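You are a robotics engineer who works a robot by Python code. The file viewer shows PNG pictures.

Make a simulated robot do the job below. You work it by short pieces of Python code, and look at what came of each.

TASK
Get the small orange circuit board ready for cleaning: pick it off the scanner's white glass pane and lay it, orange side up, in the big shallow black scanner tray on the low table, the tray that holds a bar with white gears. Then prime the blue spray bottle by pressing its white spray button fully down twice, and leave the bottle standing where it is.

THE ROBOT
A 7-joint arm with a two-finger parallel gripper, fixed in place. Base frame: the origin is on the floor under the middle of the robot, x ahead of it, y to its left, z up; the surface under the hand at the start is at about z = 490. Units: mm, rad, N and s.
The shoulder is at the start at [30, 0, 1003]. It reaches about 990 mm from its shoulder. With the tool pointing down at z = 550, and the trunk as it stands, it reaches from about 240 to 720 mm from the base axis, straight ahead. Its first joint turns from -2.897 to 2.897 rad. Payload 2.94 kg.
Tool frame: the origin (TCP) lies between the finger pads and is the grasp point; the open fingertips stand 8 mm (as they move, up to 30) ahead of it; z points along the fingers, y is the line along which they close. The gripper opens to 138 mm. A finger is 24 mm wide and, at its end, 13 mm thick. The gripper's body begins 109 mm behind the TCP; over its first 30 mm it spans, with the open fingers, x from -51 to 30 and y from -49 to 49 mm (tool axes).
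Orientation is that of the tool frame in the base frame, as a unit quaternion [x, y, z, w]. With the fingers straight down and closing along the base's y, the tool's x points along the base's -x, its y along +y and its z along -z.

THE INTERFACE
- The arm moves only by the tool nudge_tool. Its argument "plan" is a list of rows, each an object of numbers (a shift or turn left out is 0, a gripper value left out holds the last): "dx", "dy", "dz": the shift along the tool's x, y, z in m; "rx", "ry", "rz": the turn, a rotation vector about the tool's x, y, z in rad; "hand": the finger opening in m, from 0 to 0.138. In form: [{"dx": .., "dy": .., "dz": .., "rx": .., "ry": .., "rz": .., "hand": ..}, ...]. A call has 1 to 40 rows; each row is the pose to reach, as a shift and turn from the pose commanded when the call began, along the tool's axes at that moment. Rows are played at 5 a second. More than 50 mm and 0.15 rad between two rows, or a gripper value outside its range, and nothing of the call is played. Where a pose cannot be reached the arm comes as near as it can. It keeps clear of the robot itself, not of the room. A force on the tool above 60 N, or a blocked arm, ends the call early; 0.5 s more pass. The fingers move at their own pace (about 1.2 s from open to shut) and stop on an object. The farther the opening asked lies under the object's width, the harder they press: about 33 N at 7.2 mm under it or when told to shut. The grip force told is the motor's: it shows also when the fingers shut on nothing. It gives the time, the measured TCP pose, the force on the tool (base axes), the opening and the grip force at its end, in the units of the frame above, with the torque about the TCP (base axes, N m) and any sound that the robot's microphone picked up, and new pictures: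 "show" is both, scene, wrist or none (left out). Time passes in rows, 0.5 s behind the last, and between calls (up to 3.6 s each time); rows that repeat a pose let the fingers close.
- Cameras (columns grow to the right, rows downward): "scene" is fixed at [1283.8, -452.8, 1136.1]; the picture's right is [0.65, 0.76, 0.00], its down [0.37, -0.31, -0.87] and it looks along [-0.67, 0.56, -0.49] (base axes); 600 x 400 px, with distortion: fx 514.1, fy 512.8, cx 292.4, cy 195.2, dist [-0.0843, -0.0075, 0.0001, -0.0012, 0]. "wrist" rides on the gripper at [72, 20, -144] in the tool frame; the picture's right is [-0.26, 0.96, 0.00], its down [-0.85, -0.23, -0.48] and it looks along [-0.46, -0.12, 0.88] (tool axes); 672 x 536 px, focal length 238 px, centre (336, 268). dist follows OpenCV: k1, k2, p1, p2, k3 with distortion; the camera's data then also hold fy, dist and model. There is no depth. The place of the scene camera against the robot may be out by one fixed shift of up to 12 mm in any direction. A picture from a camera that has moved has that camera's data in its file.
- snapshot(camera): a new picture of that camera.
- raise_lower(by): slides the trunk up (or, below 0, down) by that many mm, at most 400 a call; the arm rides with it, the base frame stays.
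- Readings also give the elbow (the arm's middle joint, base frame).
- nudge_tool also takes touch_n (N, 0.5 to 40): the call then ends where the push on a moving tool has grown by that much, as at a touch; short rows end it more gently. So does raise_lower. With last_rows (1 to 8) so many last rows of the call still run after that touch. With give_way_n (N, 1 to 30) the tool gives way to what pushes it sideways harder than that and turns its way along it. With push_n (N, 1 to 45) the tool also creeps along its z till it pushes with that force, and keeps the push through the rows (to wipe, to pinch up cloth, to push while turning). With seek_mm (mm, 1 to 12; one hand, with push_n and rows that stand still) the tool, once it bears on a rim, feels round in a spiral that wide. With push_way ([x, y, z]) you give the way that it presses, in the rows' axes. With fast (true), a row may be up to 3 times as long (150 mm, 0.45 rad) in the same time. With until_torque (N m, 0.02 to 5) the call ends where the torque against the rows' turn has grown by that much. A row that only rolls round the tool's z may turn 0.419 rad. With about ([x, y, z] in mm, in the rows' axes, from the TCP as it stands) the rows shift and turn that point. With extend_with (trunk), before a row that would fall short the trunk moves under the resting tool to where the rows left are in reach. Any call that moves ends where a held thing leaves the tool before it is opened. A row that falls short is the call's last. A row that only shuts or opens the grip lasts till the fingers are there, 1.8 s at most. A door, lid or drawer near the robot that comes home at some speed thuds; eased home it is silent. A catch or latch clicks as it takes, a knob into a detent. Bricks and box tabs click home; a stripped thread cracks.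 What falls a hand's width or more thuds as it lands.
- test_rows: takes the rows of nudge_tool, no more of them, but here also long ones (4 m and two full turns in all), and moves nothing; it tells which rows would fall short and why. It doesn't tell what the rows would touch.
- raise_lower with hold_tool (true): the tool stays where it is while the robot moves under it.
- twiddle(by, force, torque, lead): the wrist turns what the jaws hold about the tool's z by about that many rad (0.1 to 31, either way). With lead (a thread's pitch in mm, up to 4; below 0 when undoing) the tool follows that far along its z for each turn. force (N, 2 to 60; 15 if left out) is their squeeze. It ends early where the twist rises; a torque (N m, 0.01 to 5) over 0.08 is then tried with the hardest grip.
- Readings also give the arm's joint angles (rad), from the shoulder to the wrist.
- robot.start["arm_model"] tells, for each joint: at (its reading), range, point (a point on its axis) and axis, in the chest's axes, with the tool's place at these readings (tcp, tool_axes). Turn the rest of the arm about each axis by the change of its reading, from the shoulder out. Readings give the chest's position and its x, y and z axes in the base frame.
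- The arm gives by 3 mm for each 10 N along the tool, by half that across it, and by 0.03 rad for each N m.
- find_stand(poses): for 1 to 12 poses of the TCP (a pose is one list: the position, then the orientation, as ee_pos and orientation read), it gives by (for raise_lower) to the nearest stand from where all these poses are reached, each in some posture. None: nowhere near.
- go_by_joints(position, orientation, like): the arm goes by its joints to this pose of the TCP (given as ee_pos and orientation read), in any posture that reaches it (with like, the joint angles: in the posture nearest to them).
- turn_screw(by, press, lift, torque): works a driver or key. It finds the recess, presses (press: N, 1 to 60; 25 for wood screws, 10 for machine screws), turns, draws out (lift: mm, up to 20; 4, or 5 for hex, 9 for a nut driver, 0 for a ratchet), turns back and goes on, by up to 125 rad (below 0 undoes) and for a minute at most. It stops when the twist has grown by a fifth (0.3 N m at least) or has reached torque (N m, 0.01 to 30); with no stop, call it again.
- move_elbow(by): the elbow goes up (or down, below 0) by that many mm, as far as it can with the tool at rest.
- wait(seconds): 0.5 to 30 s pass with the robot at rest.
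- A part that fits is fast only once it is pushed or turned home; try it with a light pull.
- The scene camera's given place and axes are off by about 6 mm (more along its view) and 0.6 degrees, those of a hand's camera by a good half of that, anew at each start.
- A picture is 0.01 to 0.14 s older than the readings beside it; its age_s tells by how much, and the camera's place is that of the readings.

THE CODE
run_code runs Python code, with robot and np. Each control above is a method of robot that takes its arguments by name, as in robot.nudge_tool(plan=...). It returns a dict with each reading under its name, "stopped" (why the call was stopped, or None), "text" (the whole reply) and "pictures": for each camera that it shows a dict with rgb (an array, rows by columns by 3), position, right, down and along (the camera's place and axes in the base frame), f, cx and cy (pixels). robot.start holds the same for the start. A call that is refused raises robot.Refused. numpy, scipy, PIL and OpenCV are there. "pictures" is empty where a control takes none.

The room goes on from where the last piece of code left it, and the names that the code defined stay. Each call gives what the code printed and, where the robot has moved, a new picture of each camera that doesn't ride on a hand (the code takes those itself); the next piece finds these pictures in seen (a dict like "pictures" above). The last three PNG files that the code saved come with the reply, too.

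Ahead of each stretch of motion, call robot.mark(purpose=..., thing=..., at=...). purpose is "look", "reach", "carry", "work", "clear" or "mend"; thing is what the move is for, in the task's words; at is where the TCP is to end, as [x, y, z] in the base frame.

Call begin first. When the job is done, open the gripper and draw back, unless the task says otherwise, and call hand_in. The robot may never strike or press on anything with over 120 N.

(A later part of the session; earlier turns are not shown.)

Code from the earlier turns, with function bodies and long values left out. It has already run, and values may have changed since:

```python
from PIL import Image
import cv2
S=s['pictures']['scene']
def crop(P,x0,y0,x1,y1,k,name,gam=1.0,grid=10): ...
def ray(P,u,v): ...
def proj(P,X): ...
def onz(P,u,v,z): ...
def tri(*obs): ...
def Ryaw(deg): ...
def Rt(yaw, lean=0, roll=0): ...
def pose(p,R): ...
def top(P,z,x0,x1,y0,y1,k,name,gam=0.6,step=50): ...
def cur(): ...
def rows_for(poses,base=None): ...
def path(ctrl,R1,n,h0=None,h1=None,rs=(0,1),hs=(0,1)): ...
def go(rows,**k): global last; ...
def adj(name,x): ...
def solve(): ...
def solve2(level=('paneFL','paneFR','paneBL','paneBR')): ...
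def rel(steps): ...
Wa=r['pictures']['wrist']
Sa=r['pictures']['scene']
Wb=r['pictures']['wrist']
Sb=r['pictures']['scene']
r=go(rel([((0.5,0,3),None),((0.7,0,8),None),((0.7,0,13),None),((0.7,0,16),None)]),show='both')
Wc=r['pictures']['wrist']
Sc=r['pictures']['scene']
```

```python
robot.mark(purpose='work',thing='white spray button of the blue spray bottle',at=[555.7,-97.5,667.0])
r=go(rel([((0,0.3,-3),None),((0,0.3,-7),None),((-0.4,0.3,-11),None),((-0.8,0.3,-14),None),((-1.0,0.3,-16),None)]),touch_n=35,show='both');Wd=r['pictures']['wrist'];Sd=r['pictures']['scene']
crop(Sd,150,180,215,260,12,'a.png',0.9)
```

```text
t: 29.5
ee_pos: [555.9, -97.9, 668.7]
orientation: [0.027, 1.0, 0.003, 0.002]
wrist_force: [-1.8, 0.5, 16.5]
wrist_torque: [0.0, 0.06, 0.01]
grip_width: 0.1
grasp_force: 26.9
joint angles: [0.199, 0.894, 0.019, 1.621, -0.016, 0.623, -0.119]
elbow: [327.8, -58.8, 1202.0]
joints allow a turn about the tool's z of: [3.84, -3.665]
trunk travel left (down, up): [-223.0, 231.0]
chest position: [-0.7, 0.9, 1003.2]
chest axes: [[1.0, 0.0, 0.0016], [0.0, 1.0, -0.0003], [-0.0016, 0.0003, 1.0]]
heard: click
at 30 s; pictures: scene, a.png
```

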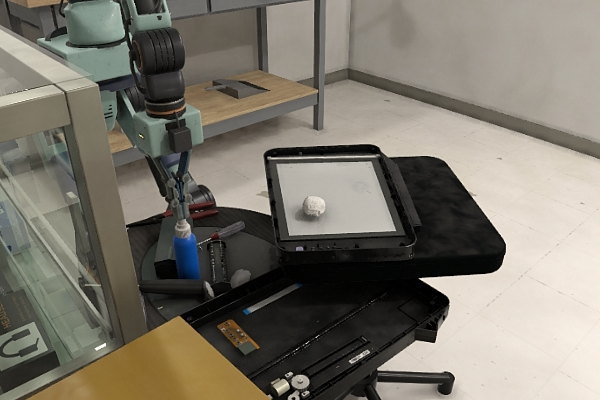

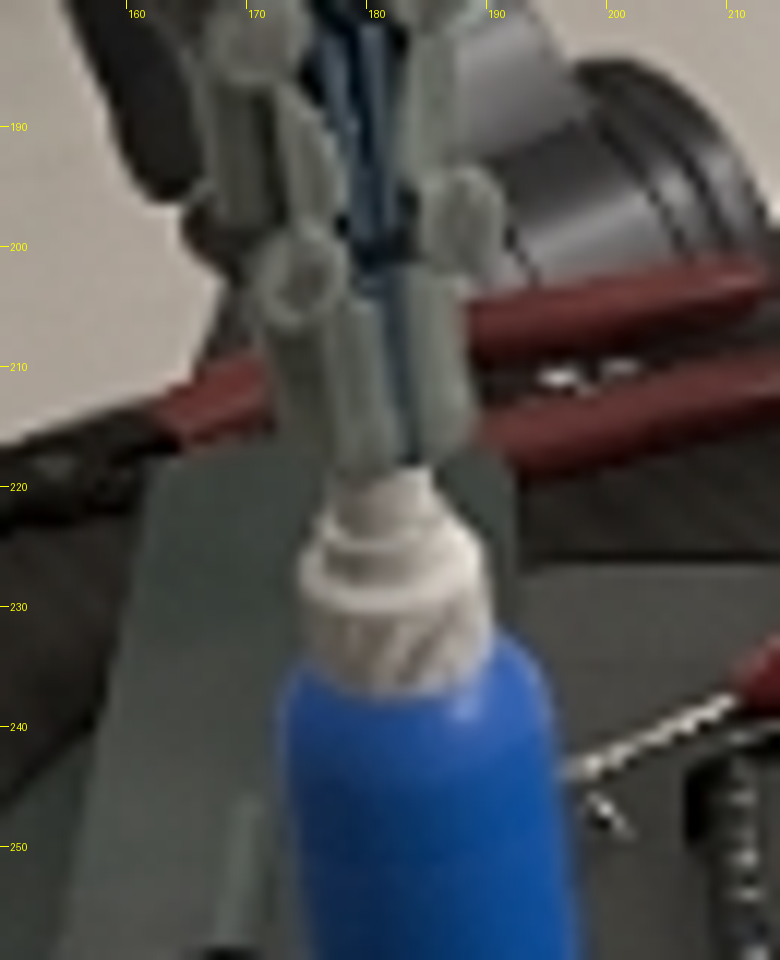

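```python
robot.mark(purpose='clear',thing='blue spray bottle',at=[545,-58,800])
st=[((0.5,0,3),None),((1,0,9),None),((1,0,18),None),((1,0,33),None),((0,3,55),30),((-2,11,80),60),((-5,22,105),90),((-8,32,124),110),((-10,38,136),110),((-10,40,140),110)]
r=go(rel(st),show='both');We=r['pictures']['wrist'];Se=r['pictures']['scene']
crop(Se,120,130,480,400,4,'a.png',0.7,20)
Image.fromarray(We['rgb']).resize((1344,1072),Image.LANCZOS).save('w.png')
df=np.abs(cv2.GaussianBlur(Se['rgb'],(3,3),0).astype(float)-cv2.GaussianBlur(S['rgb'],(3,3),0))
Image.fromarray(np.clip(df*4,0,255).astype(np.uint8)).resize((1200,800)).save('d.png')
```

```text
t: 32.0
ee_pos: [544.5, -57.7, 799.9]
orientation: [0.027, 1.0, 0.002, 0.001]
wrist_force: [0.2, -0.1, 0.3]
wrist_torque: [-0.01, -0.02, 0.01]
grip_width: 110.0
grasp_force: 0.1
joint angles: [0.127, 0.606, 0.023, 1.691, -0.012, 0.841, -0.047]
elbow: [259.8, -25.2, 1279.6]
joints allow a turn about the tool's z of: [3.84, -3.665]
trunk travel left (down, up): [-223.0, 231.0]
chest position: [-1.1, -0.7, 1003.0]
chest axes: [[1.0, 0.0, 0.0], [0.0, 1.0, 0.0], [0.0, 0.0, 1.0]]
at 32 s; pictures: scene, a.png, w.png, d.png
```

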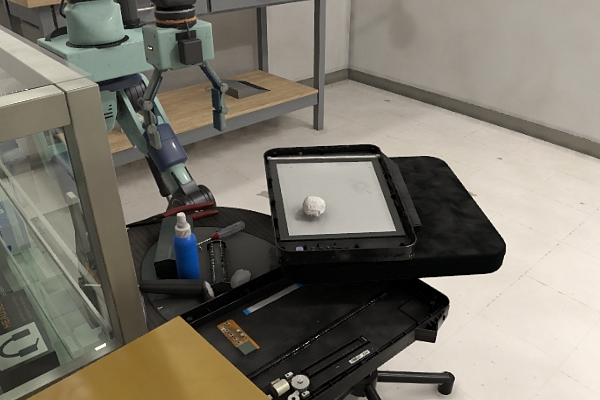

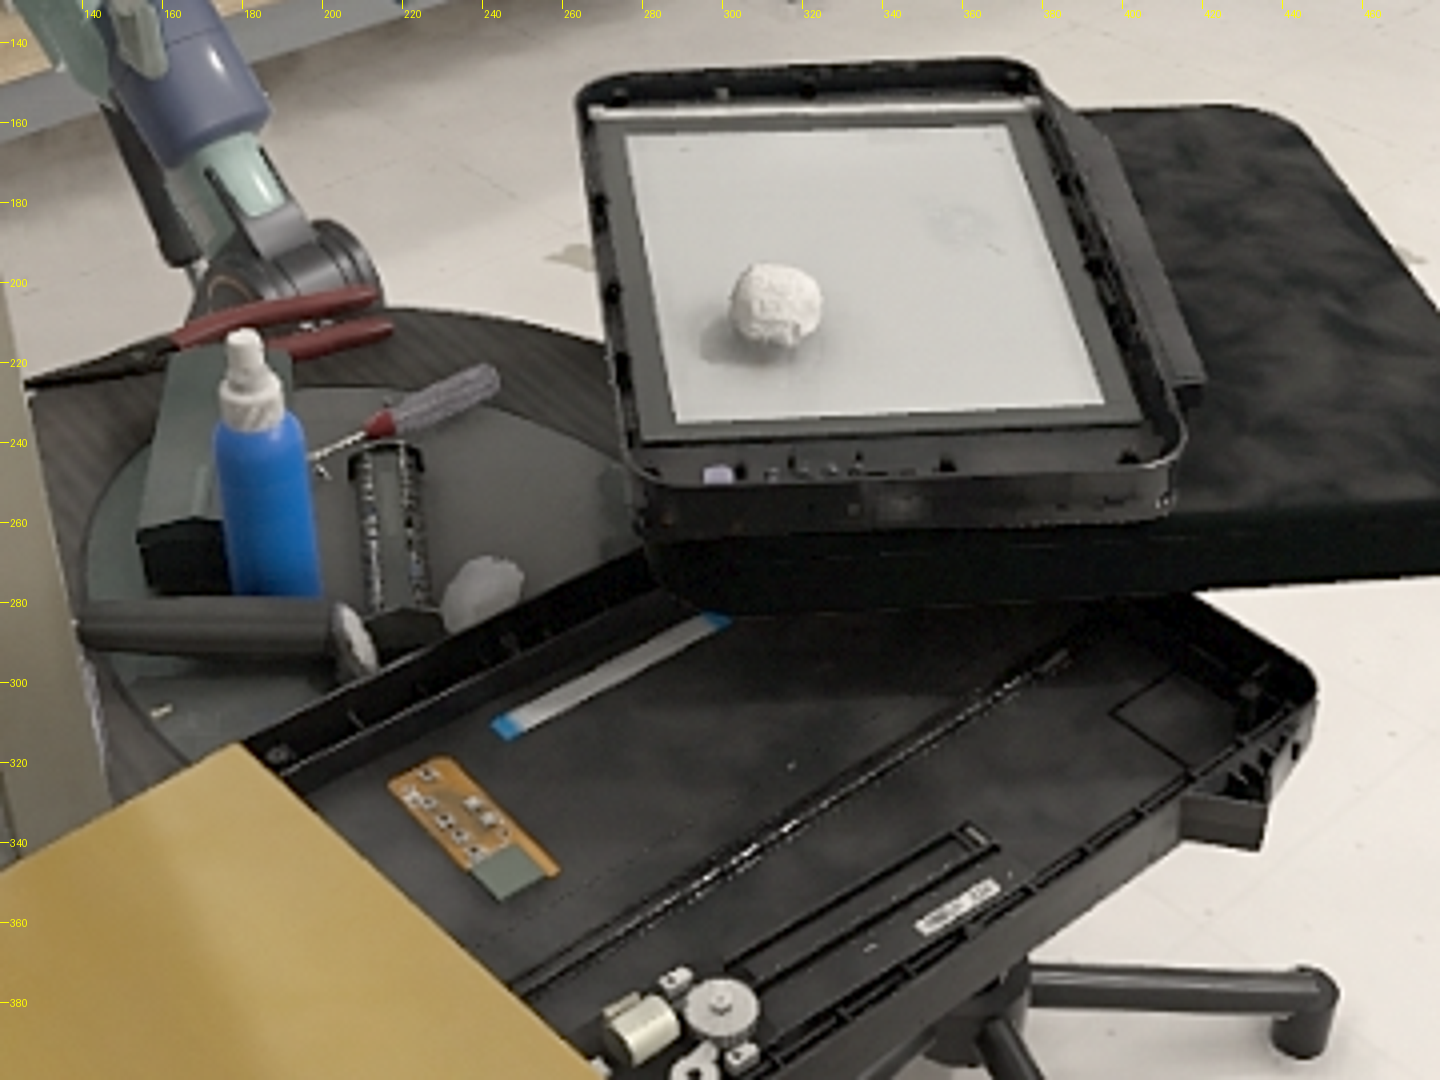

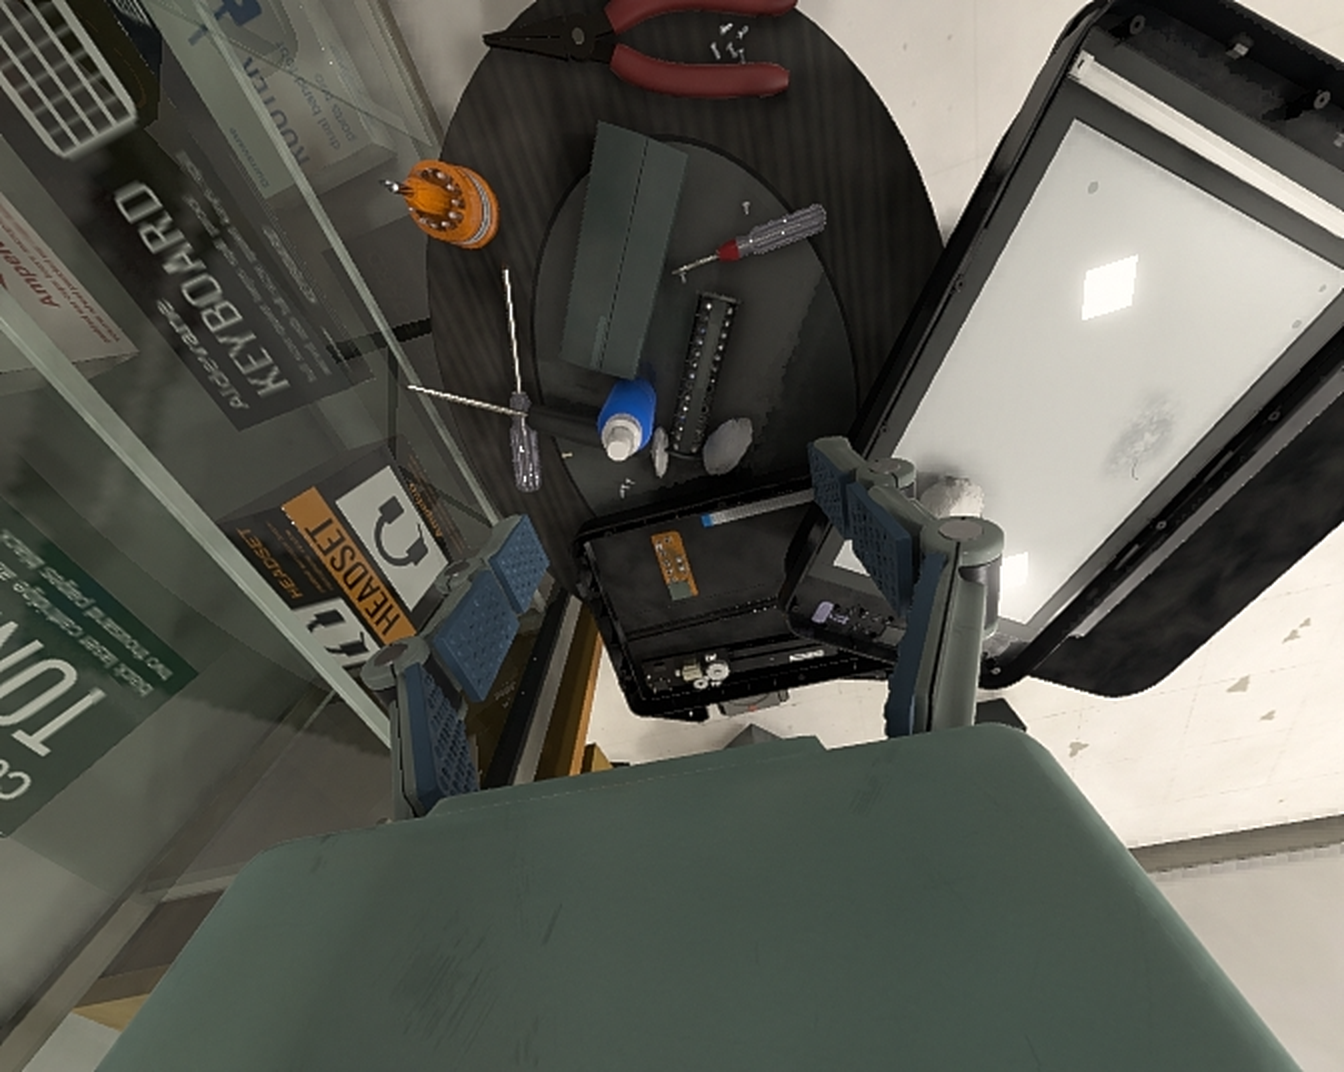

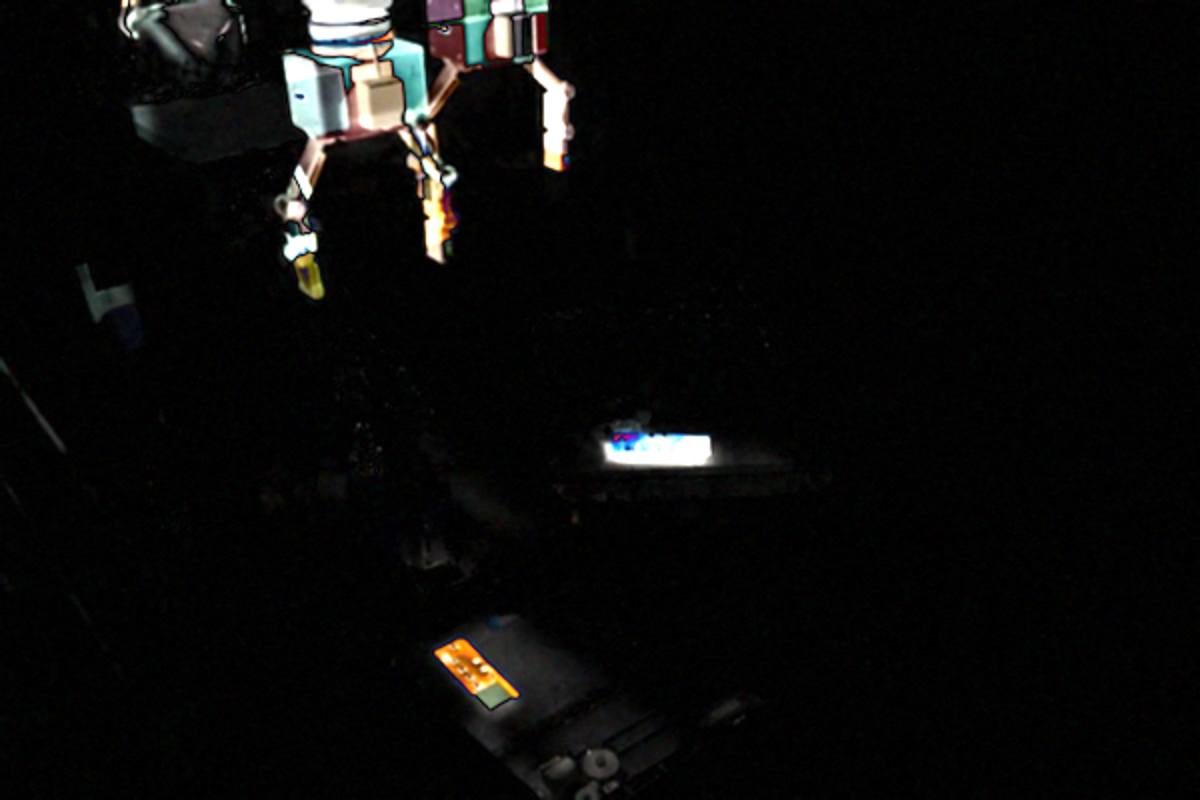

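Request:
hand_in()

```text
Handed in.
```

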